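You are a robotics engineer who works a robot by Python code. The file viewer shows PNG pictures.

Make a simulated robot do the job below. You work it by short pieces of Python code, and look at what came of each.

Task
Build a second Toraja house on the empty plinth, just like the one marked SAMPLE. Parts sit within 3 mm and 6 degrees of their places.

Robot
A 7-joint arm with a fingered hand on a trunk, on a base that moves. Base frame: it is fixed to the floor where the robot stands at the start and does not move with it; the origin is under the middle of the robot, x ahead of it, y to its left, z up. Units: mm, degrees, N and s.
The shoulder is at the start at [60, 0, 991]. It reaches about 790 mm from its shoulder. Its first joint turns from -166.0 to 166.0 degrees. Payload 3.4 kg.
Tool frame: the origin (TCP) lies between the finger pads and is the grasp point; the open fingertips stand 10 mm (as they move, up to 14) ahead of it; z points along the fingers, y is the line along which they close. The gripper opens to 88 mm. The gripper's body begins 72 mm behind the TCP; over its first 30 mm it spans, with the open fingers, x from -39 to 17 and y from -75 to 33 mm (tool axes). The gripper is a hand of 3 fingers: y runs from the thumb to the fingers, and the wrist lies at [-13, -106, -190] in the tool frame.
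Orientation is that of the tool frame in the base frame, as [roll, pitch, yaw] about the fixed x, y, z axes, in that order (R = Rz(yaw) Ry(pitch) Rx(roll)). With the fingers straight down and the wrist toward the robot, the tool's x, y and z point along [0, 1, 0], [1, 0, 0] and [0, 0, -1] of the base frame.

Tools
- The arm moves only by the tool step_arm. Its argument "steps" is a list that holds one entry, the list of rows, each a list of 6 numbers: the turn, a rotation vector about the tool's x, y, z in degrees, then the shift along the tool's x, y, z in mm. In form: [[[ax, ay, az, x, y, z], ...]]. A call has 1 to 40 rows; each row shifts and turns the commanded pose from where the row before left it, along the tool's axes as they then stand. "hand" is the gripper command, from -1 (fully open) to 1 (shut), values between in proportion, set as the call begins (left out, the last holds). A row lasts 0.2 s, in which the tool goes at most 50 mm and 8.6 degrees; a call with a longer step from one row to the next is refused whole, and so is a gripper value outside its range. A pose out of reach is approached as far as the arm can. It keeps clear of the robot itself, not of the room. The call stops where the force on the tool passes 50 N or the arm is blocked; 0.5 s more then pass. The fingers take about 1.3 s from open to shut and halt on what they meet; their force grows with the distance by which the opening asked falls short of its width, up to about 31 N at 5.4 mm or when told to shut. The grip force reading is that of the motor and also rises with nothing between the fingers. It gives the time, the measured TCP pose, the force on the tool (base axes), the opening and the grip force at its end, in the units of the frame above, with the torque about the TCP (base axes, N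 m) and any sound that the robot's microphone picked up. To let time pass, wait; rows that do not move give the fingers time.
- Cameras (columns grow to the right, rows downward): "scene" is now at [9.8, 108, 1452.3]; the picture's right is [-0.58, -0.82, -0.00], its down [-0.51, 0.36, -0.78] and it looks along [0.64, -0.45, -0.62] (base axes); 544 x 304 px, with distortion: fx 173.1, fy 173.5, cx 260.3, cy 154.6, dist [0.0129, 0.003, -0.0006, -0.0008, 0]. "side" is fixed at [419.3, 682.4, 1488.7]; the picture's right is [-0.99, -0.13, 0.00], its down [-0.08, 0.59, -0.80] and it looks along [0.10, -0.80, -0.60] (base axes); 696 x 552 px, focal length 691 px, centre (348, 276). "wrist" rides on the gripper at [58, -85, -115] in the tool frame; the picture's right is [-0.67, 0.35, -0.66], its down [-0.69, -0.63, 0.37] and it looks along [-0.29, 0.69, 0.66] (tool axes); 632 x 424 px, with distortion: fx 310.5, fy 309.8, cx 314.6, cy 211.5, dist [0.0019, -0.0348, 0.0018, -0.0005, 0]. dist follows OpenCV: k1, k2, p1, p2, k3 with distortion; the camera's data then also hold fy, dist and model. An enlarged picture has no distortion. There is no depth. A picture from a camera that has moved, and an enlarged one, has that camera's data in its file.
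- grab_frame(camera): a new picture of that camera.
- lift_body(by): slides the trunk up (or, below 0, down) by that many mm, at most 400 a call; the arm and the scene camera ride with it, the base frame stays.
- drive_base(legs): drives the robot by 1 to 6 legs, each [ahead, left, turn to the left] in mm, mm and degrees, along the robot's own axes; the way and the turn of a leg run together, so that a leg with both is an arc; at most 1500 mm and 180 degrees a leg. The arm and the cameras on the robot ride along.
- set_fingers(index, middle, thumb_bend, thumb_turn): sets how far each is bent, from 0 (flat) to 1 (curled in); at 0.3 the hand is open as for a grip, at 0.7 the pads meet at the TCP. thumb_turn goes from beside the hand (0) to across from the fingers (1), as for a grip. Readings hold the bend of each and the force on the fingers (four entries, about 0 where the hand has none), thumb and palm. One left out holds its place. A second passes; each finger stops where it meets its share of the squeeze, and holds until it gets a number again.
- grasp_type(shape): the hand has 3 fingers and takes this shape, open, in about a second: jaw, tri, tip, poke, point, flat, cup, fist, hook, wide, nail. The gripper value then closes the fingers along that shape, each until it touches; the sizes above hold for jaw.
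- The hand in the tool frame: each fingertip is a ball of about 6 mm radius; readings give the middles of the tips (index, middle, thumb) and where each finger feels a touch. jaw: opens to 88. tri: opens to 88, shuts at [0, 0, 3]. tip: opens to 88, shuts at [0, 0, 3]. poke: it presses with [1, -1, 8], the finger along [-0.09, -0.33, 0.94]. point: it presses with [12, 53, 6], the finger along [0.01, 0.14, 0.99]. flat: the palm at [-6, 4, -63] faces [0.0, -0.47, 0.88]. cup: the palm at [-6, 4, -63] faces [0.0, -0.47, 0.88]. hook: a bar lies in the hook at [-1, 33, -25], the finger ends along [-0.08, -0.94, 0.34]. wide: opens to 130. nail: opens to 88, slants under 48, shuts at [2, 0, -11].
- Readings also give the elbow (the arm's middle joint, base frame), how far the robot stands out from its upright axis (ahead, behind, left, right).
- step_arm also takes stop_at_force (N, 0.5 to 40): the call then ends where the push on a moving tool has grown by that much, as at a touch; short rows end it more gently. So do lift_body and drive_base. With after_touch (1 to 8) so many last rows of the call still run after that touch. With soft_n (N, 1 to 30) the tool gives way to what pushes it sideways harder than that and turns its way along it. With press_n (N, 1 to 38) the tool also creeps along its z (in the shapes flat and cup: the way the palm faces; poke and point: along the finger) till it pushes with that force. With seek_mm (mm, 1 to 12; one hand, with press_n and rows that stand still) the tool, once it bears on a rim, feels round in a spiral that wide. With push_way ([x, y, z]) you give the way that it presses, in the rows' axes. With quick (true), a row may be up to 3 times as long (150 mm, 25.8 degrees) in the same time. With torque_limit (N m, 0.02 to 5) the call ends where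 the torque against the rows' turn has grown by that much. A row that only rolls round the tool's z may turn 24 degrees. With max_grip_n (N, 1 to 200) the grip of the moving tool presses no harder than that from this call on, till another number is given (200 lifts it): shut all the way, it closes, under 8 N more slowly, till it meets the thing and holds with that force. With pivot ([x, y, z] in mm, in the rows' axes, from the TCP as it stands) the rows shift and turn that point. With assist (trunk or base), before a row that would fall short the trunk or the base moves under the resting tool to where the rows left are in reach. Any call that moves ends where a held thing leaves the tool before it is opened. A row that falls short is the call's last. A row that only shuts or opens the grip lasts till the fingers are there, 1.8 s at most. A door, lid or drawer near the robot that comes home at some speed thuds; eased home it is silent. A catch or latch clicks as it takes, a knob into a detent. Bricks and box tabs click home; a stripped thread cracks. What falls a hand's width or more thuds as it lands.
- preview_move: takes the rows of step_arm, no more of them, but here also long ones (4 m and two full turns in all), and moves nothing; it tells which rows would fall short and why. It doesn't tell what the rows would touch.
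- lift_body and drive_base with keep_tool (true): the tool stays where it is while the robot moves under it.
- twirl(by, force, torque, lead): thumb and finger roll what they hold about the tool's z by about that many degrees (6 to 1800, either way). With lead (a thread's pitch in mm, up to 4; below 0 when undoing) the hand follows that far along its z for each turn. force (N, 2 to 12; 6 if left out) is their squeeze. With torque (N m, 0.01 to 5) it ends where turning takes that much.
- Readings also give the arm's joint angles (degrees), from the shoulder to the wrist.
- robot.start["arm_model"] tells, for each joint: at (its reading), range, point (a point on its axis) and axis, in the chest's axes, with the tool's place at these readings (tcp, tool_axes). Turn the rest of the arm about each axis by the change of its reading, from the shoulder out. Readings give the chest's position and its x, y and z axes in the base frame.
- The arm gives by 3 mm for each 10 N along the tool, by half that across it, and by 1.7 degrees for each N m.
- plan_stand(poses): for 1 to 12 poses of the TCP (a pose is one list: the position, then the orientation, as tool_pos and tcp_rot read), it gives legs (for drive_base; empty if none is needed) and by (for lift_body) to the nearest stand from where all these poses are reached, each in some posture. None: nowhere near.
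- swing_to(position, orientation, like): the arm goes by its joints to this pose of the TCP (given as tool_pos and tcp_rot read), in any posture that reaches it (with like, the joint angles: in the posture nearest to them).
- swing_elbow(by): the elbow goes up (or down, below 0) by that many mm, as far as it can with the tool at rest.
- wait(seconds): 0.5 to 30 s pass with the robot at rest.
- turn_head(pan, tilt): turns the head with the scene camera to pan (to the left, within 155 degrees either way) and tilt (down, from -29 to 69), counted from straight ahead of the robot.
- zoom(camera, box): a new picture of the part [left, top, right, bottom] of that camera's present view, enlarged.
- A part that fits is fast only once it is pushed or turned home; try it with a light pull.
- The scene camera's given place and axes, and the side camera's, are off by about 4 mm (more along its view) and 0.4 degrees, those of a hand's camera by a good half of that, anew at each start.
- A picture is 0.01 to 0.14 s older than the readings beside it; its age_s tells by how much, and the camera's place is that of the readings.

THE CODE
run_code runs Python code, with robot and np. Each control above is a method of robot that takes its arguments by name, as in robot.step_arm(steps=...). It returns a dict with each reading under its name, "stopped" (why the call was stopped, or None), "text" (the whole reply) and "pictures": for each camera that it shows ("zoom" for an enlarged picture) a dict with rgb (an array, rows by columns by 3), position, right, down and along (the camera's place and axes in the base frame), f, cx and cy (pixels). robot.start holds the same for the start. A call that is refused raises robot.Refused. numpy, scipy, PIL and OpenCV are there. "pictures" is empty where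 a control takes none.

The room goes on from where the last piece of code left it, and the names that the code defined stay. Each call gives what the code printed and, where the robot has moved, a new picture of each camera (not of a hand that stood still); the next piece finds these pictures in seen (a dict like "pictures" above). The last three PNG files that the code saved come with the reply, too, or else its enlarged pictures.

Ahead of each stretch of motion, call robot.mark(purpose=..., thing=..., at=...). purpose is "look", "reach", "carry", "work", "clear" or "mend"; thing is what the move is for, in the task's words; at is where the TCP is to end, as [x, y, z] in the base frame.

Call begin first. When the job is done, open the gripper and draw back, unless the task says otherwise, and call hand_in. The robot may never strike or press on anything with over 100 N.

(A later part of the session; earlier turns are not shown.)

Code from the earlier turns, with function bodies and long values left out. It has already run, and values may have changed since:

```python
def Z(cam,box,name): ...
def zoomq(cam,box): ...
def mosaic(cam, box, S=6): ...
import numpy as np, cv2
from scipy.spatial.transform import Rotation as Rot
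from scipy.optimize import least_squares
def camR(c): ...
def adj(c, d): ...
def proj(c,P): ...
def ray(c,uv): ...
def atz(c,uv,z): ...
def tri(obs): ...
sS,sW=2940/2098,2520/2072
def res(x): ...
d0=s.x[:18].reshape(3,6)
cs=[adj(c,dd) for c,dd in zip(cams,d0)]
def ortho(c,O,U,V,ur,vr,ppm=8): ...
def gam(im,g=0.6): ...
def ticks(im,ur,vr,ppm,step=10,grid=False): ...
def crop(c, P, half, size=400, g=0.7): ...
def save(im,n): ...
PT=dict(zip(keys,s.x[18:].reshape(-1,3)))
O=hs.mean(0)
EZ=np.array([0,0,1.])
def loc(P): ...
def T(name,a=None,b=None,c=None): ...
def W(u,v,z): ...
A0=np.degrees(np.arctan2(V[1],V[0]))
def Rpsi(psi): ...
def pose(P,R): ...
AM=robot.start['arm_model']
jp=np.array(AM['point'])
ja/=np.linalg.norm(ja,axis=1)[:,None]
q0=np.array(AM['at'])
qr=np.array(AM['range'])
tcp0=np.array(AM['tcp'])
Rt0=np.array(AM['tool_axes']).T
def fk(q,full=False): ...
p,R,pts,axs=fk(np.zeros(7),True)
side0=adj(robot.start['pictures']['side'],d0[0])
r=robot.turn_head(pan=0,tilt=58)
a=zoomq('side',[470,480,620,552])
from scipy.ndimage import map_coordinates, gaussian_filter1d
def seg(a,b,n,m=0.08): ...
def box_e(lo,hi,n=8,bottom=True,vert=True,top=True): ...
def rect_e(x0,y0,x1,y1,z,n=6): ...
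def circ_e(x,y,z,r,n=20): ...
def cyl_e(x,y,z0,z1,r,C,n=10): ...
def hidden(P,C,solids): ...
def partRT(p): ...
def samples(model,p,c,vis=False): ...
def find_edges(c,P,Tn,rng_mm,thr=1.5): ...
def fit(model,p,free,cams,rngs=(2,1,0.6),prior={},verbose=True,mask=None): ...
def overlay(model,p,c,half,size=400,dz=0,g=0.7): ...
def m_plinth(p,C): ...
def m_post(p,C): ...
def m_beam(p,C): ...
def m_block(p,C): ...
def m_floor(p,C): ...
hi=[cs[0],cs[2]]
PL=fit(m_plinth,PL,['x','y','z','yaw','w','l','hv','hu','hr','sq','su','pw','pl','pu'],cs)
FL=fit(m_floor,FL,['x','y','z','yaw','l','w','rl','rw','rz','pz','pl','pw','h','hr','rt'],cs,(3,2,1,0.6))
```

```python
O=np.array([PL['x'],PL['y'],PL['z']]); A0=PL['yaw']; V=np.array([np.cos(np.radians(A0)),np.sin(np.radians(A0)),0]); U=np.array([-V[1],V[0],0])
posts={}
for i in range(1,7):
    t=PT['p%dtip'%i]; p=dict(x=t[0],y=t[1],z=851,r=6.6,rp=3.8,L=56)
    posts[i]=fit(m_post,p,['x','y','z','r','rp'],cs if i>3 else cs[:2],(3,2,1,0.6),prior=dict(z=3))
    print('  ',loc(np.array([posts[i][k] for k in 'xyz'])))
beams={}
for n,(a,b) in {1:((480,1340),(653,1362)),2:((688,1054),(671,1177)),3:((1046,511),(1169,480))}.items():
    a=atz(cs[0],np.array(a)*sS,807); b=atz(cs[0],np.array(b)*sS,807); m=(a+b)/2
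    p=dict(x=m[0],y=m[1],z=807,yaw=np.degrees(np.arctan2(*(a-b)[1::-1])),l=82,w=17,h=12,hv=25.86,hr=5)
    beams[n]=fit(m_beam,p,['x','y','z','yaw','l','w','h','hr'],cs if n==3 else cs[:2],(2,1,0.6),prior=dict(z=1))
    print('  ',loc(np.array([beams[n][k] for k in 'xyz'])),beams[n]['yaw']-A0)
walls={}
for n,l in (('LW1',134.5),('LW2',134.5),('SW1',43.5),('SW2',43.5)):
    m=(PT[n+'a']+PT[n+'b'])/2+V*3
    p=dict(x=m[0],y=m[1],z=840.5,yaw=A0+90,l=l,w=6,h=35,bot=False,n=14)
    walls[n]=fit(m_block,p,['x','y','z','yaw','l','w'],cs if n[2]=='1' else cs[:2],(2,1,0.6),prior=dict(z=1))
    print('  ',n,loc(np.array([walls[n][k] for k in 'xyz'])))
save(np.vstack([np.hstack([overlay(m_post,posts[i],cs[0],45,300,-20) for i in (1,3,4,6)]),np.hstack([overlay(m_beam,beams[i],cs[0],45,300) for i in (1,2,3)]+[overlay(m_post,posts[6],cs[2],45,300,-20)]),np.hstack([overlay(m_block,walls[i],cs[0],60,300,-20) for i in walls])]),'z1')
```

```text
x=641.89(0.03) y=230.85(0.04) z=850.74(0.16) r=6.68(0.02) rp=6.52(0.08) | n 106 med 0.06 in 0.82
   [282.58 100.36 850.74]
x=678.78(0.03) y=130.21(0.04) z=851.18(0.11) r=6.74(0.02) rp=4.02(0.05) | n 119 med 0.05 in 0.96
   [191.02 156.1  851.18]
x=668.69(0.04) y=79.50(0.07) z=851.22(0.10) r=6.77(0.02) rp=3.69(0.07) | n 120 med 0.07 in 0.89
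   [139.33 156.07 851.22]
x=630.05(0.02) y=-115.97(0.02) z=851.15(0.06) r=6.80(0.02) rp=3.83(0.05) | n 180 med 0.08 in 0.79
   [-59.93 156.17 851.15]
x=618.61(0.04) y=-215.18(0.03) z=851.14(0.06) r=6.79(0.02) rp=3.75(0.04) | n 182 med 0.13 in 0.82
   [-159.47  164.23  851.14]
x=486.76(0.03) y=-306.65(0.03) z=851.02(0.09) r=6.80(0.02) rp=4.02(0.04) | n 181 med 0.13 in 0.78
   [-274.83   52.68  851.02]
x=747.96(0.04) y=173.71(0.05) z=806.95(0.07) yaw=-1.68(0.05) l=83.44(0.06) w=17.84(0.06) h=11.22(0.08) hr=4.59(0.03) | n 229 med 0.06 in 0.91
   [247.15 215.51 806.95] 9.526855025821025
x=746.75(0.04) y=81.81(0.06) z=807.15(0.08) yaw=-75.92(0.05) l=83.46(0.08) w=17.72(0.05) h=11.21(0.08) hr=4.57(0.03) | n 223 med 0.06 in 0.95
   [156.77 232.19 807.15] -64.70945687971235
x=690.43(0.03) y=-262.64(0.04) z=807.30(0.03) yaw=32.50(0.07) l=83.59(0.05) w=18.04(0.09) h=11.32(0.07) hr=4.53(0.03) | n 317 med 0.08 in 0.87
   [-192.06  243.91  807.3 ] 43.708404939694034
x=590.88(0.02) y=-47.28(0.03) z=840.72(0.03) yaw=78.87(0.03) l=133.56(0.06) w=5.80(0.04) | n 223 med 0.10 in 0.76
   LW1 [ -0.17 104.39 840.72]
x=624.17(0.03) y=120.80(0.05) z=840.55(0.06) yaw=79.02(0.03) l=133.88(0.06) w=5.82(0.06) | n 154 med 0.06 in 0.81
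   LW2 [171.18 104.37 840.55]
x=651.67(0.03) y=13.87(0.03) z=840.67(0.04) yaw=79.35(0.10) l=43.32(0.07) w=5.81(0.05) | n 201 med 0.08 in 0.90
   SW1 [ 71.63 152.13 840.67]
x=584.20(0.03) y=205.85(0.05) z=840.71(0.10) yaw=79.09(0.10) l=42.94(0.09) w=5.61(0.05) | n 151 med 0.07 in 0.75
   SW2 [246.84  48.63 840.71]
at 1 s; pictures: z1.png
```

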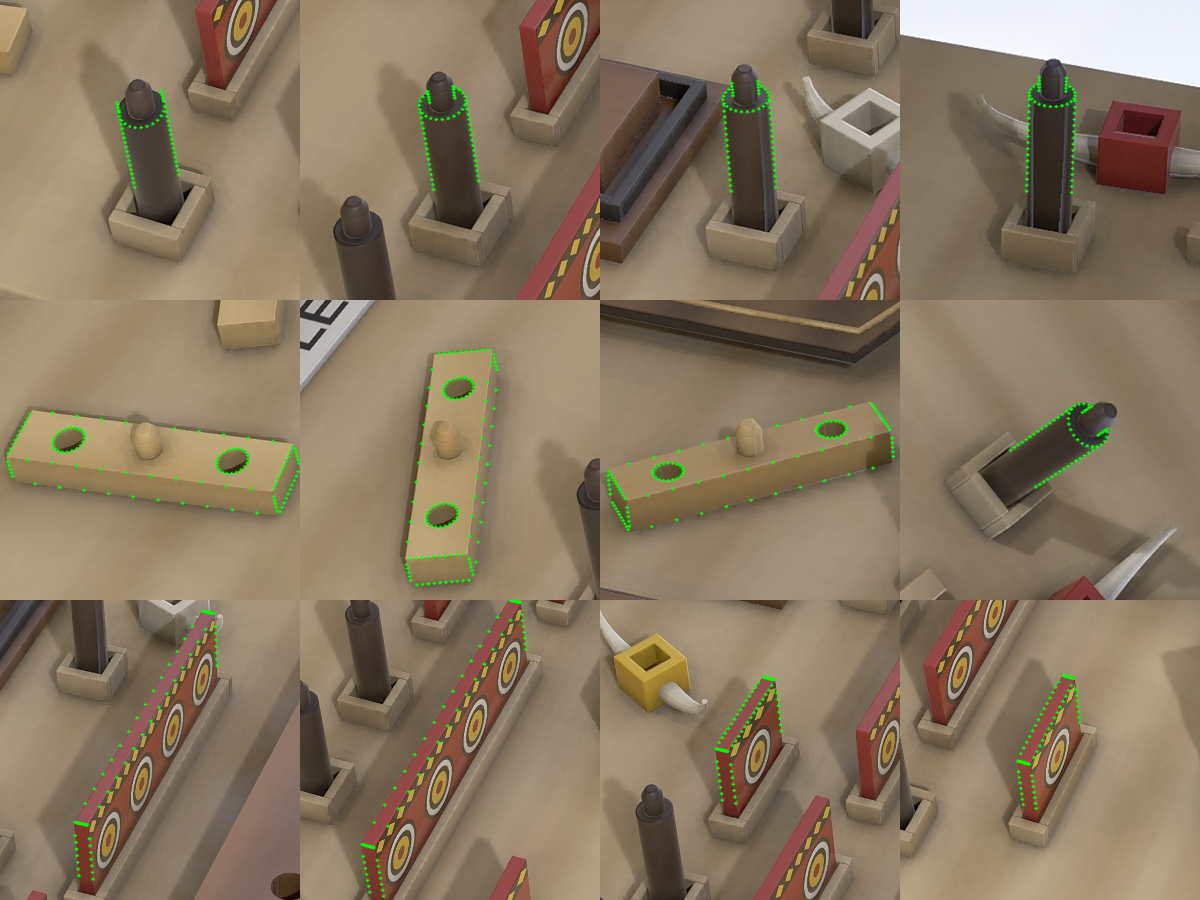

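```python
def m_pole(p,C):
    a=p['a']/2; c=p['c']/2; L=p['L']
    sh=((-a,-a,-L),(a,a,0)); co=((-c,-c,-p['cz']-p['ch']),(c,c,-p['cz']))
    E=[seg((i*a,j*a,-p['cz']+2),(i*a,j*a,-4),20) for i in (-1,1) for j in (-1,1)]+box_e(*co,6)+rect_e(-a+p['ch2'],-a+p['ch2'],a-p['ch2'],a-p['ch2'],0,4)
    E+=[seg((i*a,j*a,-p['cz']-p['ch']-1),(i*a,j*a,-L+p.get('hid',18)),6) for i in (-1,1) for j in (-1,1)]
    if p.get('bot'): E+=rect_e(-a,-a,a,a,-L,5)
    return E,[('b',*sh),('b',*co)]
def m_stairs(p,C):
    # x along the run (top step at +x), origin on the ground in the middle
    l,w=p['l']/2,p['w']/2; E=[];S=[]
    for i,h in enumerate((p['h1'],p['h2'],p['h3'])):
        x0=-l+i*2*l/3; x1=x0+2*l/3; hb=(0,p['h1'],p['h2'])[i]
        E+=rect_e(x0,-w,x1,w,h,6); S.append(('b',(x0,-w,0),(l,w,h)))
        E+=[seg((x0,s*w,hb),(x0,s*w,h),4,.2) for s in (-1,1)]
    E+=rect_e(-l,-w,l,w,0,6)+[seg((l,s*w,0),(l,s*w,p['h3']),8) for s in (-1,1)]
    return E,S
horns={}
for n,(a,b) in {'red':((1576,385),(1815,418)),'yellow':((838,785),(973,897)),'white':((1224,628),(1333,689))}.items():
    a=atz(cs[0],np.array(a)*sS,815); b=atz(cs[0],np.array(b)*sS,815); m=PT[n]
    print(n,'span',np.linalg.norm(a-b))
    p=dict(x=m[0],y=m[1],z=813.5,yaw=np.degrees(np.arctan2(*(a-b)[1::-1])),l=22,w=22,h=18,sq=13)
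    horns[n]=fit(m_block,p,['x','y','z','yaw','l','w','h','sq'],cs,(3,2,1,0.6),prior=dict(z=1))
    print('  ',loc(np.array([horns[n][k] for k in 'xyz'])),horns[n]['yaw']-A0)
t=PT['poletop']
PO=dict(x=t[0],y=t[1],z=936,yaw=A0,a=11.5,c=19,cz=103,ch=4,L=140.5,ch2=1.0)
PO=fit(m_pole,PO,['x','y','z','yaw','a','c','cz','ch','ch2'],cs,(3,2,1,0.6))
print(loc(np.array([PO[k] for k in 'xyz'])))
a=atz(cs[0],np.array((1365,1585))*sS,795.7); b=atz(cs[0],np.array((1469,1565))*sS,795.7); print(a,b,np.linalg.norm(a-b))
dd=(a-b)/np.linalg.norm(a-b); ex=np.array([dd[1],-dd[0],0]); m=(a+b)/2+ex*17.5
ST=dict(x=m[0],y=m[1],z=795.7,yaw=np.degrees(np.arctan2(ex[1],ex[0])),l=35,w=29.5,h1=24,h2=37,h3=51)
ST=fit(m_stairs,ST,['x','y','yaw','l','w','h1','h2','h3'],cs[:2],(3,2,1,0.6))
print(loc(np.array([ST[k] for k in 'xyz'])),ST['yaw']-A0)
save(np.vstack([np.hstack([overlay(m_block,horns[i],cs[j],35,300,-9) for i,j in (('red',2),('yellow',0),('white',2))]+[overlay(m_stairs,ST,cs[0],45,300,20)]),np.hstack([overlay(m_pole,PO,cs[j],80,600,-70) for j in (0,2)])]),'z1')
```

```text
red span 101.017098650008
x=462.29(0.04) y=-351.95(0.05) z=813.70(0.08) yaw=-7.55(0.19) l=21.69(0.07) w=22.21(0.07) h=17.81(0.09) sq=12.92(0.07) | n 226 med 0.10 in 0.86
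   [-324.02   37.49  813.7 ] 3.6589578189490384
yellow span 79.52500439414378
x=710.27(0.04) y=-43.51(0.03) z=813.03(0.03) yaw=-39.76(0.19) l=21.79(0.11) w=22.06(0.06) h=17.72(0.06) sq=12.72(0.07) | n 232 med 0.11 in 0.88
   [ 26.75 220.77 813.03] -28.55359393999826
white span 55.7646890706951
x=602.10(0.03) y=-157.99(0.02) z=813.39(0.03) yaw=-33.76(0.15) l=22.07(0.06) w=22.12(0.05) h=17.84(0.06) sq=12.67(0.06) | n 223 med 0.06 in 0.94
   [-106.58  136.92  813.39] -22.54501255085371
x=604.75(0.03) y=-265.12(0.02) z=934.32(0.07) yaw=-11.01(0.15) a=11.63(0.03) c=18.43(0.11) cz=99.43(0.10) ch=4.36(0.11) ch2=-0.00(0.06) | n 340 med 0.14 in 0.65
[-211.15  160.35  934.32]
[510.78 213.95 795.7 ] [483.77 204.3  795.7 ] 28.676962416687637
x=503.47(0.02) y=193.04(0.03) yaw=-69.53(0.10) l=35.38(0.08) w=29.53(0.04) h1=24.95(0.13) h2=39.63(0.08) h3=52.97(0.09) | n 223 med 0.08 in 0.85
[218.58 -28.07 795.7 ] -58.320207634584534
at 1 s; pictures: z1.png
```

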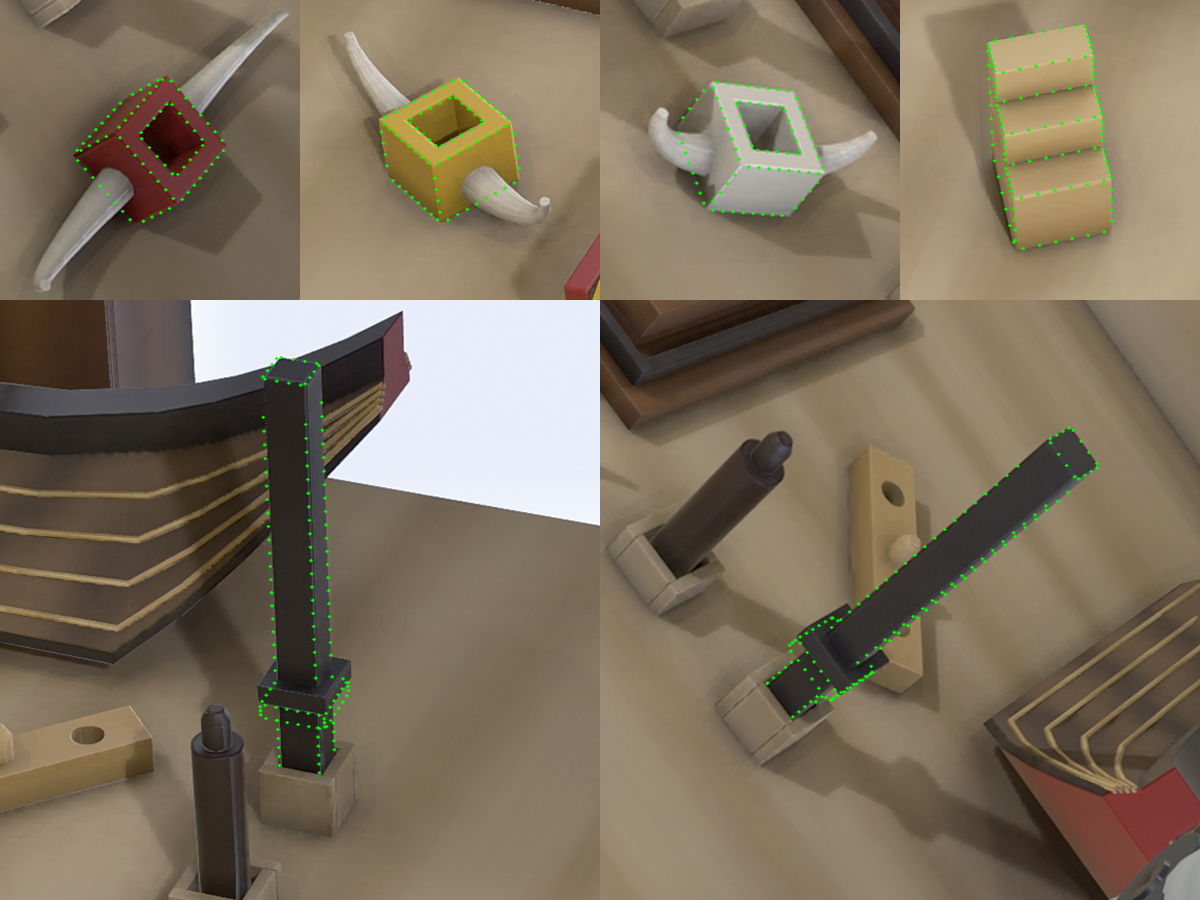

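```python
PO.update(cz=93.5,ch=5.5,c=19)
PO=fit(m_pole,PO,['x','y','z','yaw','a','c','cz','ch'],cs,(2,1,0.6))
m=W(143.7,377.9,821.2)
SP=dict(x=m[0],y=m[1],z=821.2,yaw=A0+90,l=255,w=115.4,h=25.5,n=30,bot=False)
def msk(c,P):
    l=np.array([loc(p) for p in P]); return (l[:,1]<345)|(l[:,0]>265)
SP=fit(m_block,SP,['x','y','z','yaw'],cs,(2,1,0.6),mask=msk)
SO=np.array([SP['x'],SP['y'],0]); print(loc(SO))
# side elevation of the sample, planes at the front of the walls and in the middle
ims=[]
for c,vv in ((cs[0],-28.3),(cs[1],-28.3)):
    ims.append(ticks(gam(ortho(c,SO+V*vv,-U,EZ,(-150,150),(810,960),4)),(-150,150),(810,960),4))
save(np.vstack(ims),'z1')
for n,a,b,c in (('redtip1',(1815,416),(1000,428),(1243,1310)),('redtip2',(1575,383),(935,353),(1421,1112)),('ytip1',(838,783),(525,338),(1141,228)),('ytip2',(973,896),(496,401),(941,152)),('wtip1',(1223,627),(690,365),(1187,555)),('wtip2',(1333,688),None,(1044,541))):
    P=T(n,a,b,c); h=horns[{'r':'red','y':'yellow','w':'white'}[n[0]]]; R,t=partRT(h); print('    in part',R.T@(P-t))
for uv in ((185,1096),(133,1042),(82,987)):
    d=ray(cs[0],np.array(uv)*sS); C=cs[0]['position']; k=(101.6-(C-SO)@U)/(d@U); P=C+k*d; print('sample horn tip if on the pole plane',(P-SO)@V,P[2])
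```

```text
x=604.72(0.03) y=-265.12(0.02) z=934.37(0.06) yaw=-11.14(0.15) a=11.59(0.03) c=19.37(0.07) cz=92.79(0.09) ch=6.27(0.09) | n 378 med 0.15 in 0.67
x=887.57(0.04) y=40.87(0.04) z=821.19(0.05) yaw=78.80(0.02) | n 179 med 0.07 in 0.89
[143.98 378.28   0.  ]
redtip1 [ 411.06 -344.88  814.85] [-327.04  -14.14  814.85] [0.23 0.65 0.48]
    in part [-51.71   0.28   1.15]
redtip2 [ 512.46 -359.17  814.47] [-321.35   88.1   814.47] [0.88 0.4  0.93]
    in part [50.69 -0.57  0.78]
ytip1 [741.3  -69.17 814.24] [  7.61 256.19 814.24] [0.59 0.26 0.4 ]
    in part [40.26  0.12  1.21]
ytip2 [679.36 -18.48 814.76] [ 45.29 185.58 814.76] [0.24 0.28 0.4 ]
    in part [-39.77  -0.53   1.73]
wtip1 [ 625.05 -173.57  814.68] [-117.4   162.46  814.68] [0.55 0.84 0.46]
    in part [27.74 -0.2   1.29]
wtip2 [ 578.34 -142.35  814.83] [-95.86 110.57 814.83] [0.47 0.47]
    in part [-28.45  -0.2    1.44]
sample horn tip if on the pole plane -52.29938123989805 873.2365012699242
sample horn tip if on the pole plane -40.50455114892919 890.9564389034343
sample horn tip if on the pole plane -29.442957863805944 908.9016497164401
at 1 s; pictures: z1.png
```

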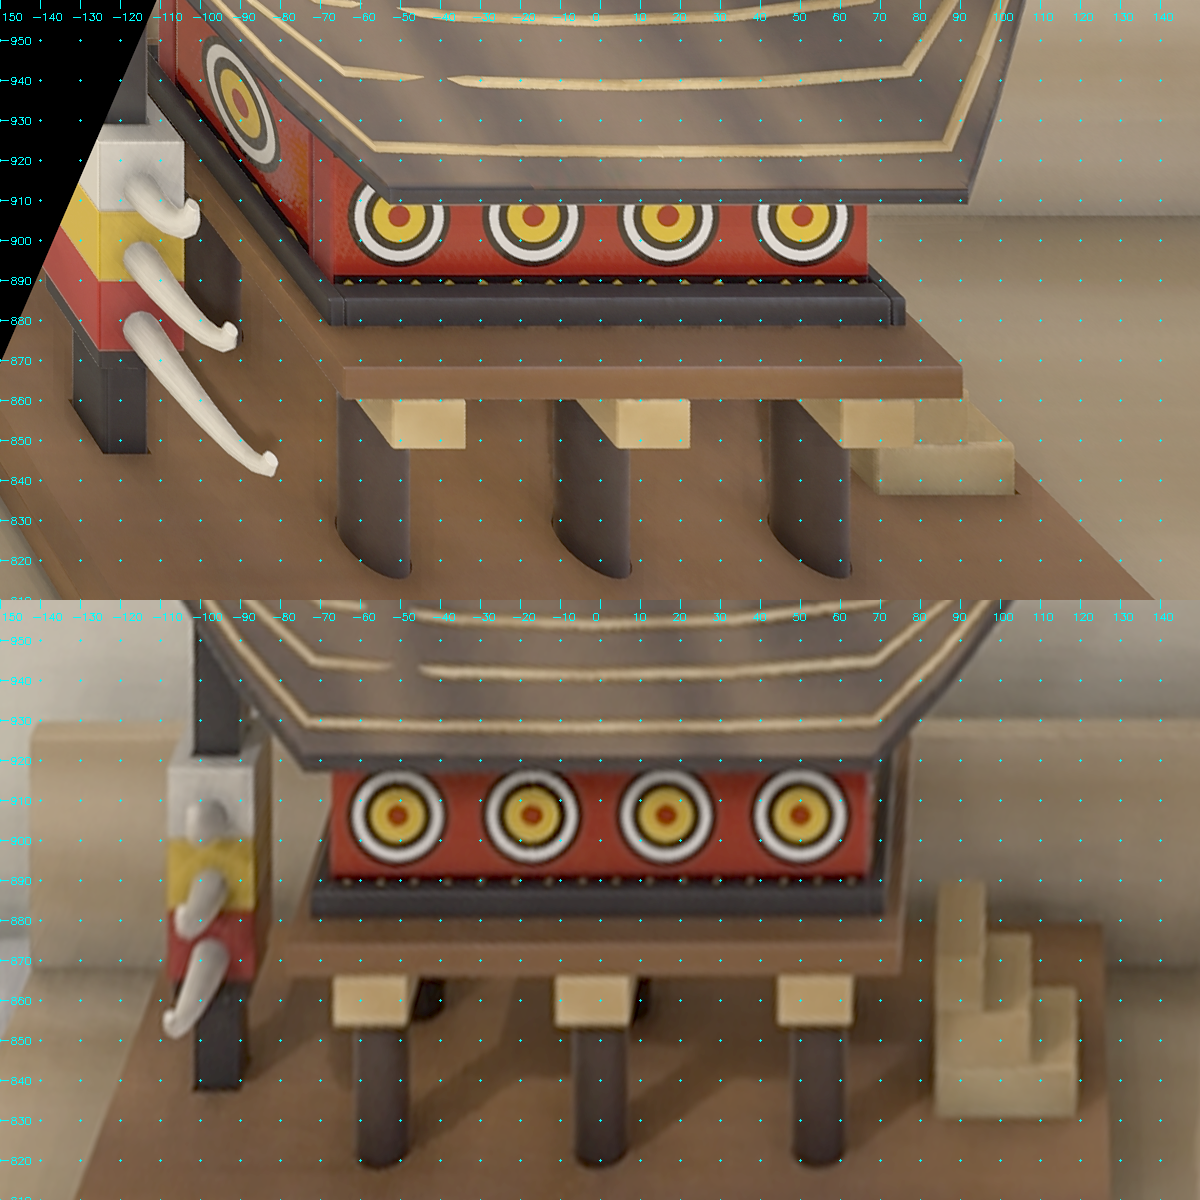

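```python
T('shelf mid',(1935,1078),None,(683,1705)); T('shelf low',(1877,1510),None,(512,1755))
def ik(P,R,qs,it=60):
    q=np.array(qs,float)
    for _ in range(it):
        p,Rc,pts,axs=fk(q,True)
        e=np.r_[P-p,200*Rot.from_matrix(R@Rc.T).as_rotvec()]
        if np.linalg.norm(e)<0.05: break
        J=np.vstack([np.cross(axs,p-pts).T,200*axs.T])
        dq=np.degrees(J.T@np.linalg.solve(J@J.T+25*np.eye(6),e)); m=abs(dq).max()
        q=np.clip(q+dq*min(1,15/m),qr[:,0],qr[:,1])
    return q,np.linalg.norm(e)
def tilt(R,ax,deg): return R@Rot.from_rotvec(np.radians(deg)*np.eye(3)[ax]).as_matrix()
def test(name,u,v,z,psi,ub,vb,zc,ty=0):
    P=np.array([v-vb,u-ub,z-zc]); R=tilt(Rpsi(psi),1,ty); w=P+R@np.array([-12.7,-105.9,-189.8])
    a=np.degrees(np.arctan2(w[1],w[0]-60.8))
    q,e=ik(P,R,[-a,20,0,90,0,40,-90])
    if e>1: q,e=ik(P,R,[-a,20,0,90,-np.sign(psi)*60,60,-90-psi*0.3])
    print('%-10s d=%3.0f e=%.1f'%(name,np.linalg.norm(w-[60.8,0,0]),e),q.round(0))
for ub,vb,zc in ((20,-375,960),):
    for a in [('p1',282,100,840,25),('p2',191,156,840,15),('p6',-275,53,840,-25),('hole near',0,-26,855,0),('hole nearL',55,-26,855,0),('hole far',-55,26,855,0),('b1',247,215,803,99.5),('b2',157,232,803,25),('b3',-192,244,803,-46),('beam',0,0,870,90),('beam',0,0,870,-90),('floor',-79,266,815,-90),('floorP',0,0,895,0),('LW near',0,-26,920,0),('LW 180',0,26,920,180),('red',-324,37,805,-86),('yel',27,221,805,61),('horn',102,0,960,90),('horn',102,0,960,-90),('stairs',219,-28,835,32),('roof',-297,303,862,-90),('roofP',0,0,990,0)]:
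        test(*a,ub,vb,zc)
```

```text
shelf mid [ 326.98 -355.16  425.66] [-353.47  -94.61  425.66] [0.31 0.31]
shelf low [ 327.5  -356.04   78.97] [-354.24  -93.93   78.97] [1.21 1.21]
p1         d=390 e=0.0 [-53.  21. -23. 109.  11.  15.  -1.]
p2         d=400 e=0.0 [-37.  22. -20. 106.  14.  16.  -7.]
p6         d=380 e=0.0 [ 47.  17.   3. 112.  35.  19. -50.]
hole near  d=204 e=65.2 [ 14. -26.   4. 147.  27.  18. -33.]
hole nearL d=202 e=68.8 [  7. -28.  12. 147.   7.  16.   0.]
hole far   d=264 e=0.0 [ 17.  -9.  -3. 140.  41.  18. -56.]
b1         d=574 e=0.0 [-10.  75.  13.  22.  25.  82. -90.]
b2         d=464 e=0.0 [-11.  38.  -2.  87.  28.  21. -38.]
b3         d=498 e=0.0 [ -6.  52. -37.  74.  16.  29.  23.]
beam       d=364 e=0.0 [  34.   10.   13.  116.   34.   72. -126.]
beam       d=329 e=0.0 [ 83. -27.  90. 125. -11.  60. 101.]
floor      d=569 e=0.0 [-14.  75. -53.  30.  14.  81.  85.]
floorP     d=245 e=0.0 [  9. -24.   0. 144.  14.  24. -20.]
LW near    d=238 e=0.0 [ 12. -34.   2. 146.  14.  32. -20.]
LW 180     d=471 e=0.5 [  22.   28.   29.   84.   -9.  108. -172.]
red        d=410 e=0.0 [ -7.  41. -53. 103.   5.  25.  50.]
yel        d=505 e=0.0 [ 19.  48.  13.  71.  32.  54. -89.]
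horn       d=379 e=0.0 [  14.   -2.   10.  112.   38.   77. -106.]
horn       d=403 e=0.0 [ 38.  13.  77. 105. -40.  98. 135.]
stairs     d=251 e=0.0 [-33.  -7.  -0. 143.  -6.   7.   6.]
roof       d=647 e=68.8 [ 12.  76. -52.  17.  18.  76.  67.]
roofP      d=305 e=0.0 [ 11. -30.   1. 131.   9.  43. -14.]
at 1 s; pictures: none, as the robot has not moved
```

```python
def getR(r): return Rot.from_euler('xyz',r['tcp_rot'],degrees=True).as_matrix()
last=r
zh=adj(zoomq('side',[480,0,696,150]),d0[0])
Rt=getR(last); Pt=np.array(last['tool_pos'])
im=ticks(gam(ortho(zh,Pt,-Rt[:,1],-Rt[:,2],(-80,200),(-30,220),3)),(-80,200),(-30,220),3,20)
for t in last['fingertips']:
    q=proj(zh,Pt+Rt@np.array(t)); cv2.circle(zh['rgb'],(int(q[0]),int(q[1])),3,(255,0,0),-1)
save(im,'z1'); save(gam(zh['rgb']),'z2')
```

```text
at 1 s; pictures: z1.png, z2.png
```

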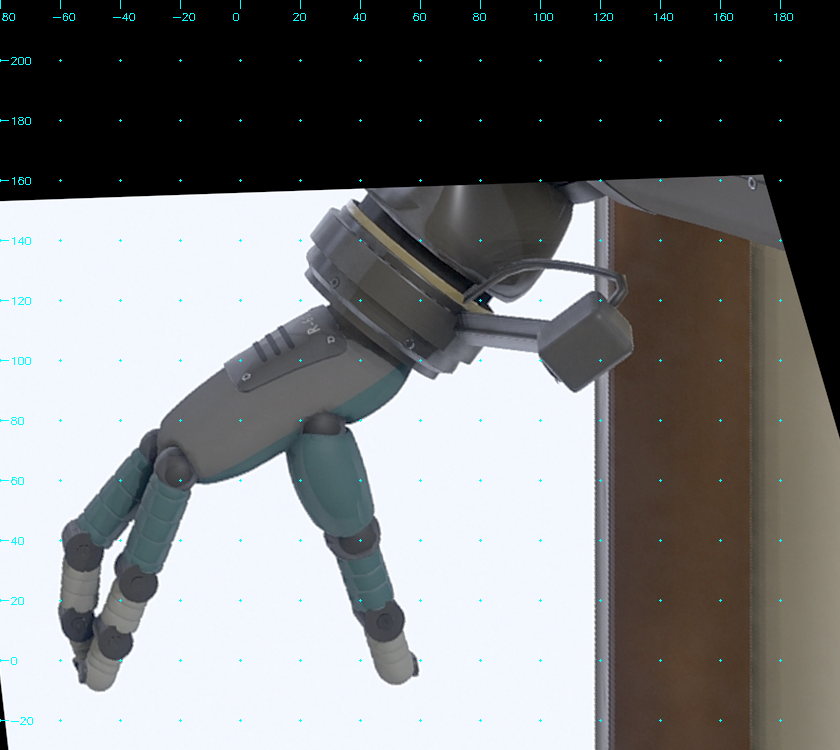

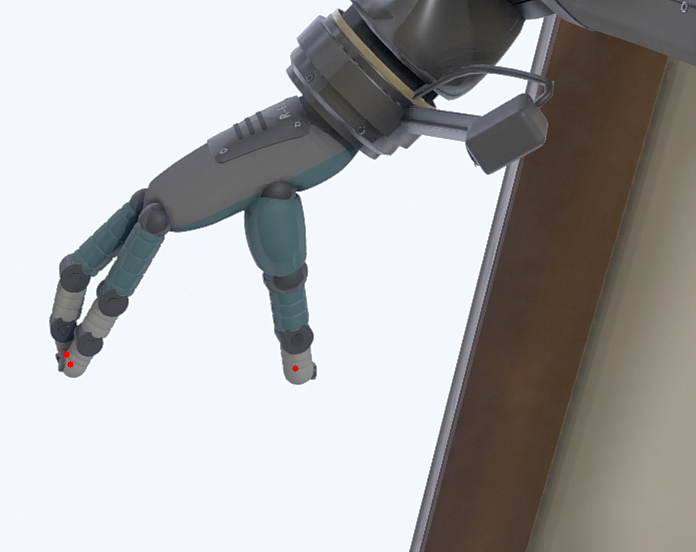

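```python
open('lib3.py','w').write('''
from scipy.spatial.transform import Slerp
def Rrel(psi): return Rpsi(A0+psi)
def rows_to(P,R,path):
    rows=[]
    for P2,R2 in path:
        rows.append([float(x) for x in np.r_[np.degrees(Rot.from_matrix(R.T@R2).as_rotvec()),R.T@(P2-P)]]); P,R=P2,R2
    return rows
def plan(P,R,wps,vmax=36,wmax=6.5,acc=12,blend=25):
    # wps: list of (P,R or None); corners rounded; smooth speed
    Ps=[np.array(P,float)]+[np.array(w[0],float) for w in wps]; Rs=[R]+[w[1] for w in wps]
    if Rs[-1] is None: Rs[-1]=[x for x in Rs if x is not None][-1]
    L=np.r_[0,np.cumsum([max(1e-3,np.linalg.norm(b-a)) for a,b in zip(Ps,Ps[1:])])]
    idx=[i for i,x in enumerate(Rs) if x is not None]
    sl=Slerp(L[idx],Rot.from_matrix([Rs[i] for i in idx]))
    s=np.linspace(0,L[-1],600)
    def pos(s): return np.stack([np.interp(s,L,[p[k] for p in Ps]) for k in range(3)],-1)
    h=np.minimum(blend,np.minimum(s,L[-1]-s)); X=np.mean([pos(s+h*a) for a in np.linspace(-1,1,15)],0)
    Q=sl(s); ds=np.maximum(np.linalg.norm(np.diff(X,axis=0),axis=1),np.degrees((Q[:-1].inv()*Q[1:]).magnitude())*vmax/wmax)+1e-9
    S=np.r_[0,np.cumsum(ds)]; sm=(S[1:]+S[:-1])/2
    v=np.minimum(vmax,np.sqrt(2*acc*np.minimum(sm,S[-1]-sm))); t=np.r_[0,np.cumsum(ds/v)]
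    n=max(1,int(np.ceil(t[-1]))); si=np.clip(np.interp(np.arange(1,n+1)/n*t[-1],t,s),0,L[-1])
    return [(np.array([np.interp(a,s,X[:,k]) for k in range(3)]),sl(a).as_matrix()) for a in si]
def show(r,extra=''):
    print('t',r['t'],'pos',r['tool_pos'],'loc',loc(np.array(r['tool_pos'])),'rot',r['tcp_rot'],'F',r['force'],'gap',r['finger_gap'],'grip',r['finger_force'],'stop:',r['stopped'],extra)
    known=('t:','tool_pos','tcp_rot','force','ft_torque','finger_gap','finger_force','shape','bend','finger forces','fingertips','joint angles','elbow','trunk travel','robot x','stands out','chest','head pan')
    for l in r['text'].split('\\\\n' if False else chr(10)):
        if not l.startswith(known): print('   >',l)
def step(rows,quiet=False,**kw):
    global last,CMD
    r=robot.step_arm(steps=[rows],**kw); last=r
    P,R=CMD
    for w in rows: P=P+R@np.array(w[3:]); R=R@Rot.from_rotvec(np.radians(w[:3])).as_matrix()
    CMD=(P,R); e=np.array(r['tool_pos'])-P; er=np.degrees(Rot.from_matrix(getR(r)@R.T).as_rotvec())
    if not quiet: show(r,'err %s %s'%(e,er))
    LOG.append({k:v for k,v in r.items() if k!='pictures'})
    return r
def go(wps,pre=0,post=0,vmax=36,wmax=6.5,acc=12,blend=25,**kw):
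    rows=[[0.]*6]*pre+rows_to(*CMD,plan(*CMD,wps,vmax,wmax,acc,blend))+[[0.]*6]*post
    while len(rows)>40:
        r=step(rows[:40],**kw); rows=rows[40:]
        if r['stopped']: return r
    return step(rows,**kw)
def prev(wps,**k):
    rows=rows_to(*CMD,plan(*CMD,wps,**k)); r=robot.preview_move(steps=[rows[:40]]); print(len(rows),'rows:',r['text'])
def gv(mm): return float(1-mm/44)
def mark(p,t,at): robot.mark(purpose=p,thing=t,at=[float(x) for x in at])
''')
exec(open('lib3.py').read())
LOG=[]
CMD=(np.array([264.6,-283.9,1082.6]),getR(robot.start))
def xyz(p): return np.array([p['x'],p['y'],p['z']])
R=Rrel(-15); G=xyz(posts[6])-22*EZ-R@np.array([-2,1,0])
wps=[(G+[-30,5,110],R),(G+52*EZ,R)]
prev(wps)
```

```text
12 rows: every row is in reach
fingertips at the last pose, as now bent (base frame): [[534.0, -320.0, 880.0], [528.0, -333.0, 879.0], [443.0, -281.0, 881.0]]
at 1 s; pictures: scene, wrist, side
```

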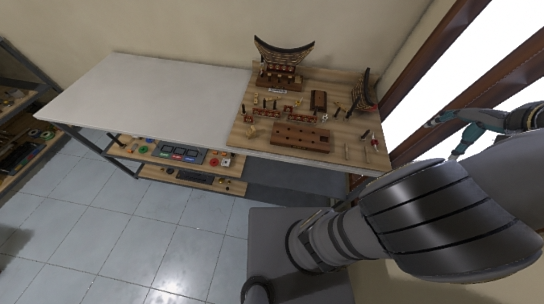

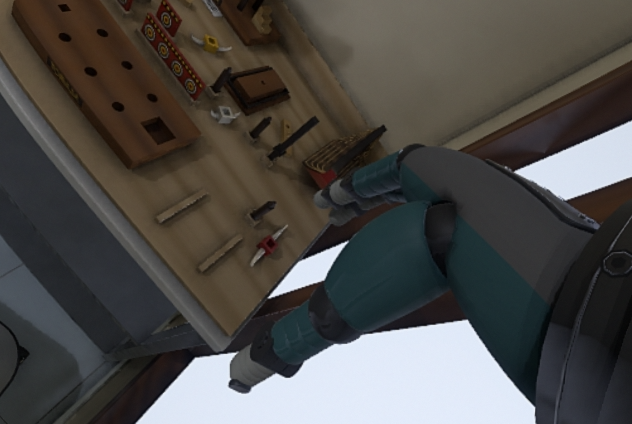

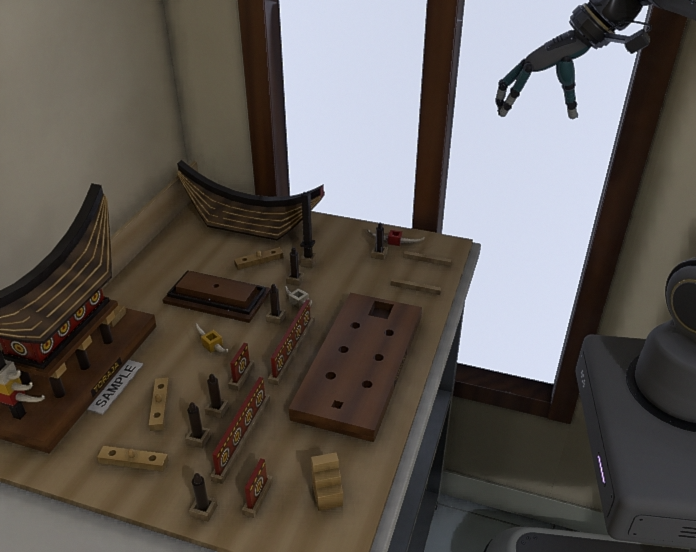

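```python
mark('reach','post',G)
r=go(wps,hand=gv(36)); print(r['fingertips'],r['joint angles'],r['chest position'],list(r['pictures']))
def zat(cam,P,half,fr=None):
    # enlarged picture about the 3D point P
    c=fr if fr is not None else robot.grab_frame(camera=cam)['pictures'][cam]
    H,Wd=c['rgb'].shape[:2]; uv=proj(c,P); k=half*c['f']/((P-c['position'])@c['along']); k=max(k,H/12); kx=k*Wd/H
    x=np.clip(uv[0],kx,Wd-kx); y=np.clip(uv[1],k,H-k)
    return zoomq(cam,[x-kx,y-k,x+kx,y+k])
def zside(P,half=50): return adj(zat('side',np.array(P,float),half,robot.start['pictures']['side']),d0[0])
zs=zside(G+30*EZ); zw=zat('wrist',G+25*EZ,55)
def tips_ov(c,r,im=None):
    im=gam(c['rgb'],.7) if im is None else im
    for t in r['fingertips']:
        P=np.array(r['tool_pos'])+getR(r)@np.array(t); q=proj(c,P); k=6*c['f']/((P-c['position'])@c['along'])
        cv2.circle(im,(int(q[0]*16),int(q[1]*16)),int(k*16),(255,60,60),1,cv2.LINE_AA,4)
    return im
def draw(im,c,model,p,col=(0,255,0)):
    P,Tn,v=samples(model,p,c,True)
    for q in proj(c,P[v]): cv2.circle(im,(int(q[0]*16),int(q[1]*16)),16,col,-1,cv2.LINE_AA,4)
    return im
save(draw(tips_ov(zs,r),zs,m_post,posts[6]),'z1'); zw2=adj(zw,d0[2]); save(draw(tips_ov(zw2,r),zw2,m_post,posts[6]),'z2')
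```

```text
t 4.3 pos [486.9, -302.5, 881.8] loc [-270.73   52.01  881.8 ] rot [-179.9, 0.0, 63.9] F [0.0, 0.1, 0.5] gap 35.9 grip 0.1 stop: None err [0.15 1.91 0.78] [0.04 0.09 0.11]
   > joints allow a turn about the tool's z of: [120.0, -90.0]
[[5.1, 24.2, 3.7], [-9.3, 23.6, 3.2], [-0.2, -25.0, 2.4]] [37.3, 25.2, -2.3, 97.4, 23.3, 22.7, -31.8] [-0.0, -0.6, 989.7] []
at 4 s; pictures: scene, wrist, side, z1.png, z2.png
```

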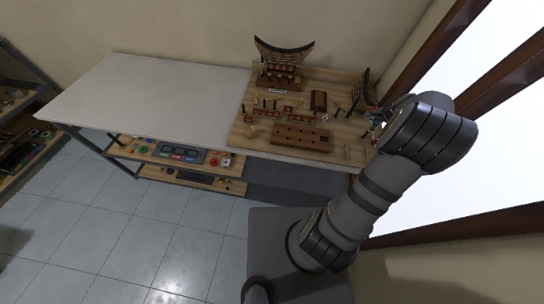

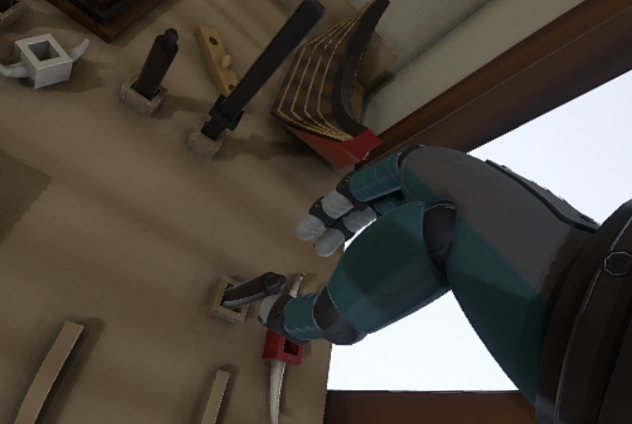

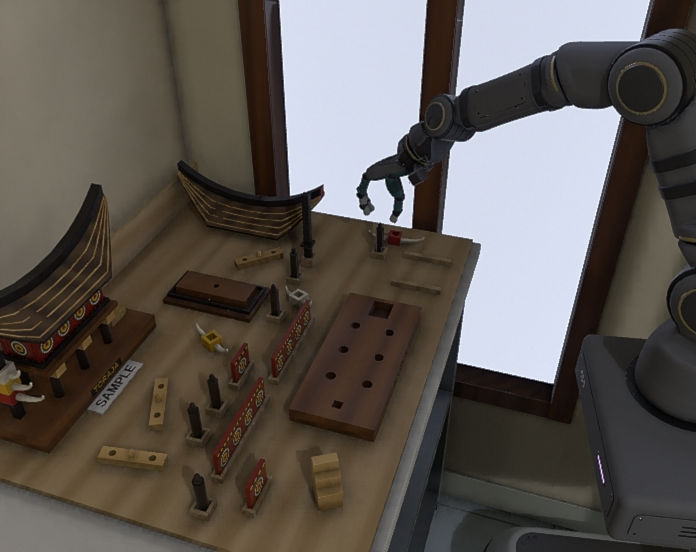

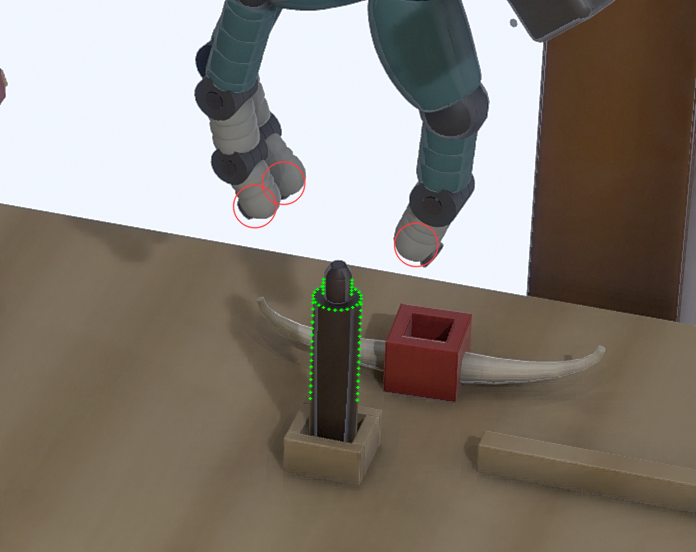

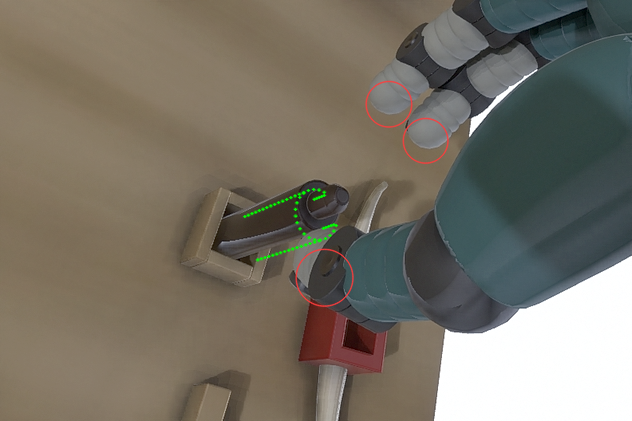

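```python
def m_stand(p,C):
    lo,hi=(-p['l']/2,-p['w']/2,-p['h']),(p['l']/2,p['w']/2,0); t=p['t']
    E=box_e(lo,hi,p.get('n',6),bottom=False)+rect_e(lo[0]+t,lo[1]+t,hi[0]-t,hi[1]-t,0,p.get('n',6))
    return E,[('b',lo,hi)]
stands={}
for i in range(1,7):
    p=dict(x=posts[i]['x'],y=posts[i]['y'],z=807.5,yaw=A0,l=23,w=23,h=11.5,t=3.5)
    stands[i]=fit(m_stand,p,['x','y','z','l','w','t'],cs if i>3 else cs[:2],(2,1,0.6),prior=dict(z=1))
stands['pole']=fit(m_stand,dict(x=PO['x'],y=PO['y'],z=813,yaw=A0,l=21,w=21,h=17,t=3.5),['x','y','z','l','w','t'],cs,(3,2,1,0.6))
for n in walls:
    w=walls[n]; stands[n]=fit(m_stand,dict(x=w['x'],y=w['y'],z=804.5,yaw=A0+90,l=w['l']+9,w=15,h=8.5,t=3.5,n=10),['x','y','z','l','w','t'],cs if n[2]=='1' else cs[:2],(2,1,0.6),prior=dict(z=1))
rails={}
for n,u in ((1,-203),(2,-285.5)):
    m=W(u,-33,805); rails[n]=fit(m_block,dict(x=m[0],y=m[1],z=805.5,yaw=A0,l=80,w=8,h=9.5,n=12,bot=False),['x','y','z','yaw','l','w'],cs,(3,2,1,0.6)); print(loc(xyz(rails[n])))
def regcam(c,items,rngs=(4,2,1,0.5),sig=(3,3,3,.6,.6,.6),verbose=True,mask=None):
    d=np.zeros(6)
    for rg in rngs:
        c2=adj(c,d); Ps=[];ms=[];ns=[];ws=[]
        for model,p in items:
            P,Tn,v=samples(model,p,c2,True)
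            if ((P-c2['position'])@c2['along']).min()<20: continue
            m,nv,ok,ppm=find_edges(c2,P,Tn,rg); ok&=v
            if mask: ok&=mask(c2,P)
            Ps.append(P[ok]);ms.append(m[ok]);ns.append(nv[ok]);ws.append(np.full(ok.sum(),max(ppm,3)))
        P,m,nv,w=map(np.concatenate,(Ps,ms,ns,ws))
        s=least_squares(lambda d:np.r_[((proj(adj(c,d),P)-m)*nv).sum(1)/w/0.12,d/np.array(sig)],d,loss='cauchy',f_scale=max(1,rg*1.5)); d=s.x
    r=s.fun[:-6]*0.12
    if verbose: print('cam d',d,'sd',np.sqrt(np.diag(np.linalg.inv(s.jac.T@s.jac))),'n',len(r),'med %.2f in %.2f'%(np.median(abs(r)),np.mean(abs(r)<0.3)))
    return adj(c,d),d
WORLD={'plinth':(m_plinth,PL),'floor':(m_floor,FL),'pole':(m_pole,PO),'stairs':(m_stairs,ST)}
for k,v in stands.items(): WORLD['st%s'%k]=(m_stand,v)
for k,v in rails.items(): WORLD['rail%s'%k]=(m_block,v)
for k,v in posts.items(): v.update(r=6.77,rp=3.9); WORLD['p%s'%k]=(m_post,v)
for k,v in beams.items(): WORLD['b%s'%k]=(m_beam,v)
for k,v in walls.items(): WORLD[k]=(m_block,v)
for k,v in horns.items(): WORLD[k]=(m_block,v)
w1=mosaic('wrist',[0,0,420,424],3)
w1r,dw=regcam(adj(w1,[0,2.5,0,0,0,0]),WORLD.values())
im=gam(w1r['rgb'],.7)
for m_,p_ in WORLD.values(): draw(im,w1r,m_,p_)
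save(cv2.resize(tips_ov(w1r,r,im),None,fx=.75,fy=.75,interpolation=cv2.INTER_AREA),'z1')
```

```text
x=641.95(0.05) y=230.88(0.05) z=806.91(0.09) l=23.21(0.08) w=23.29(0.08) t=3.93(0.06) | n 99 med 0.07 in 0.87
x=678.70(0.06) y=130.36(0.06) z=807.23(0.09) l=23.13(0.09) w=23.30(0.10) t=3.90(0.06) | n 96 med 0.07 in 0.86
x=668.71(0.06) y=79.45(0.08) z=807.17(0.11) l=23.11(0.09) w=23.24(0.11) t=3.84(0.07) | n 99 med 0.09 in 0.88
x=630.02(0.06) y=-115.95(0.04) z=807.14(0.06) l=23.04(0.08) w=23.23(0.10) t=3.84(0.05) | n 140 med 0.11 in 0.87
x=618.44(0.05) y=-215.20(0.03) z=807.32(0.05) l=23.05(0.09) w=23.16(0.10) t=3.82(0.06) | n 142 med 0.13 in 0.80
x=486.70(0.05) y=-306.73(0.04) z=807.29(0.06) l=23.14(0.09) w=23.43(0.08) t=4.00(0.05) | n 148 med 0.12 in 0.83
x=604.69(0.05) y=-265.19(0.04) z=813.47(0.06) l=20.49(0.08) w=20.25(0.09) t=3.24(0.05) | n 135 med 0.09 in 0.79
x=590.89(0.05) y=-47.22(0.03) z=804.95(0.04) l=143.59(0.08) w=15.15(0.08) t=3.85(0.04) | n 251 med 0.13 in 0.84
x=623.93(0.05) y=120.88(0.05) z=805.20(0.07) l=143.82(0.07) w=14.97(0.08) t=3.88(0.04) | n 174 med 0.08 in 0.85
x=651.46(0.04) y=13.65(0.03) z=804.96(0.04) l=53.24(0.07) w=14.81(0.07) t=3.92(0.04) | n 236 med 0.09 in 0.82
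x=584.14(0.04) y=205.89(0.04) z=804.96(0.06) l=53.11(0.07) w=15.19(0.09) t=3.90(0.04) | n 164 med 0.09 in 0.83
x=419.02(0.03) y=-218.37(0.03) z=805.08(0.04) yaw=-11.05(0.06) l=83.09(0.05) w=8.11(0.06) | n 194 med 0.09 in 0.91
[-201.41  -30.93  805.08]
x=402.76(0.03) y=-300.00(0.03) z=805.16(0.05) yaw=-11.36(0.05) l=83.26(0.06) w=8.19(0.05) | n 196 med 0.11 in 0.89
[-284.64  -31.01  805.16]
cam d [ 0.5  -0.92 -1.87 -0.05  0.02  0.04] sd [0.06 0.06 0.04 0.01 0.01 0.01] n 692 med 0.11 in 0.88
at 4 s; pictures: z1.png
```

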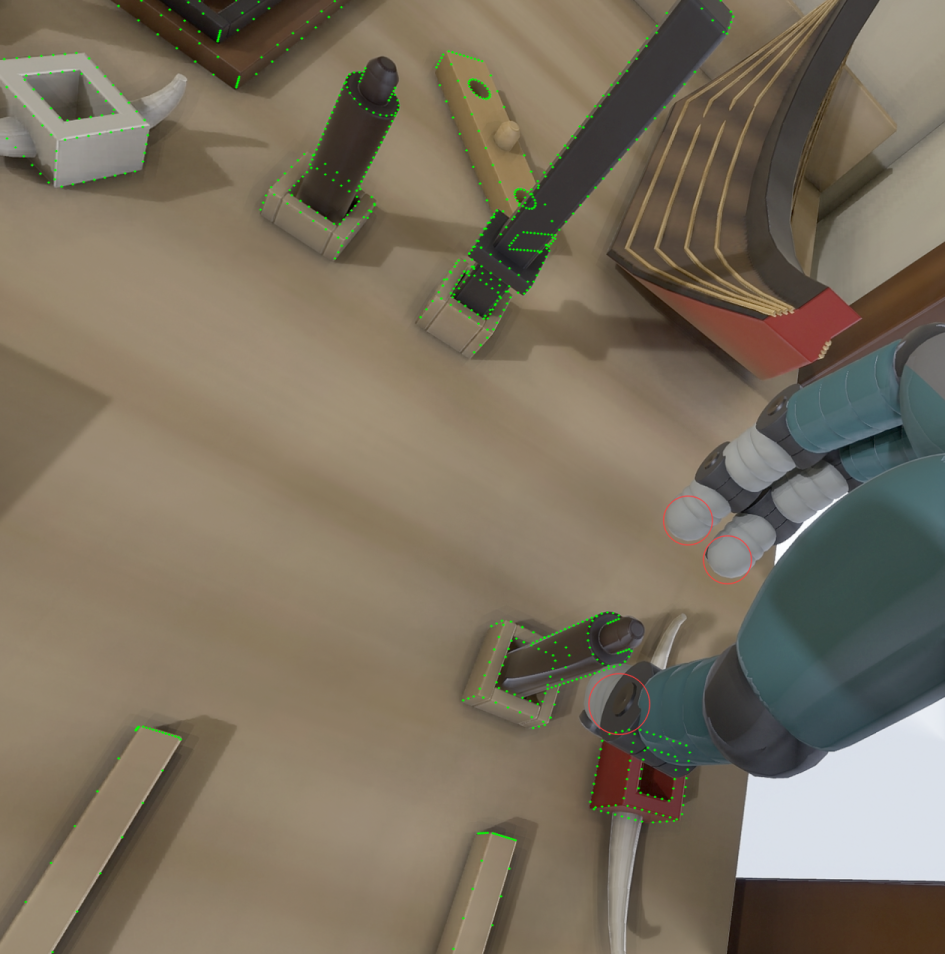

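```python
CAL=[dict(r={k:v for k,v in r.items() if k!='pictures'},cmd=CMD,nom={k:v for k,v in w1.items() if k!='rgb'},reg={k:v for k,v in w1r.items() if k!='rgb'})]
e=np.array(last['tool_pos'])-CMD[0]
r=go([(G-e*0.7,R)],vmax=25)
r=step([[0.]*6],hand=1.0,max_grip_n=18)
print(r['fingertips'],r['finger forces'])
zs=zside(G); save(draw(tips_ov(zs,r),zs,m_post,posts[6]),'z1')
```

```text
t 5.7 pos [487.5, -303.3, 828.2] loc [-271.4    52.76  828.2 ] rot [180.0, 0.0, 63.9] F [-0.7, -0.8, 0.5] gap 35.9 grip 0.0 stop: None err [ 0.86  2.45 -0.28] [0.   0.   0.11]
   > joints allow a turn about the tool's z of: [120.0, -90.0]
t 7.8 pos [489.2, -303.5, 828.4] loc [-271.26   54.46  828.4 ] rot [179.8, 0.0, 64.0] F [5.4, 0.6, 0.5] gap 5.2 grip 17.6 stop: None err [ 2.56  2.25 -0.08] [-0.09 -0.18  0.21]
   > mean force: [0.99, -0.09, 0.31]
   > touch: [-, [-9.5, 5.9, 3.7], -]
   > joints allow a turn about the tool's z of: [120.0, -90.0]
[[2.8, 1.0, 1.7], [-10.3, 9.2, 2.5], [1.7, -5.2, 0.5]] [0.1, 6.1, 0.0, 0.1, 0.0, 0.1]
at 8 s; pictures: scene, wrist, side, z1.png
```

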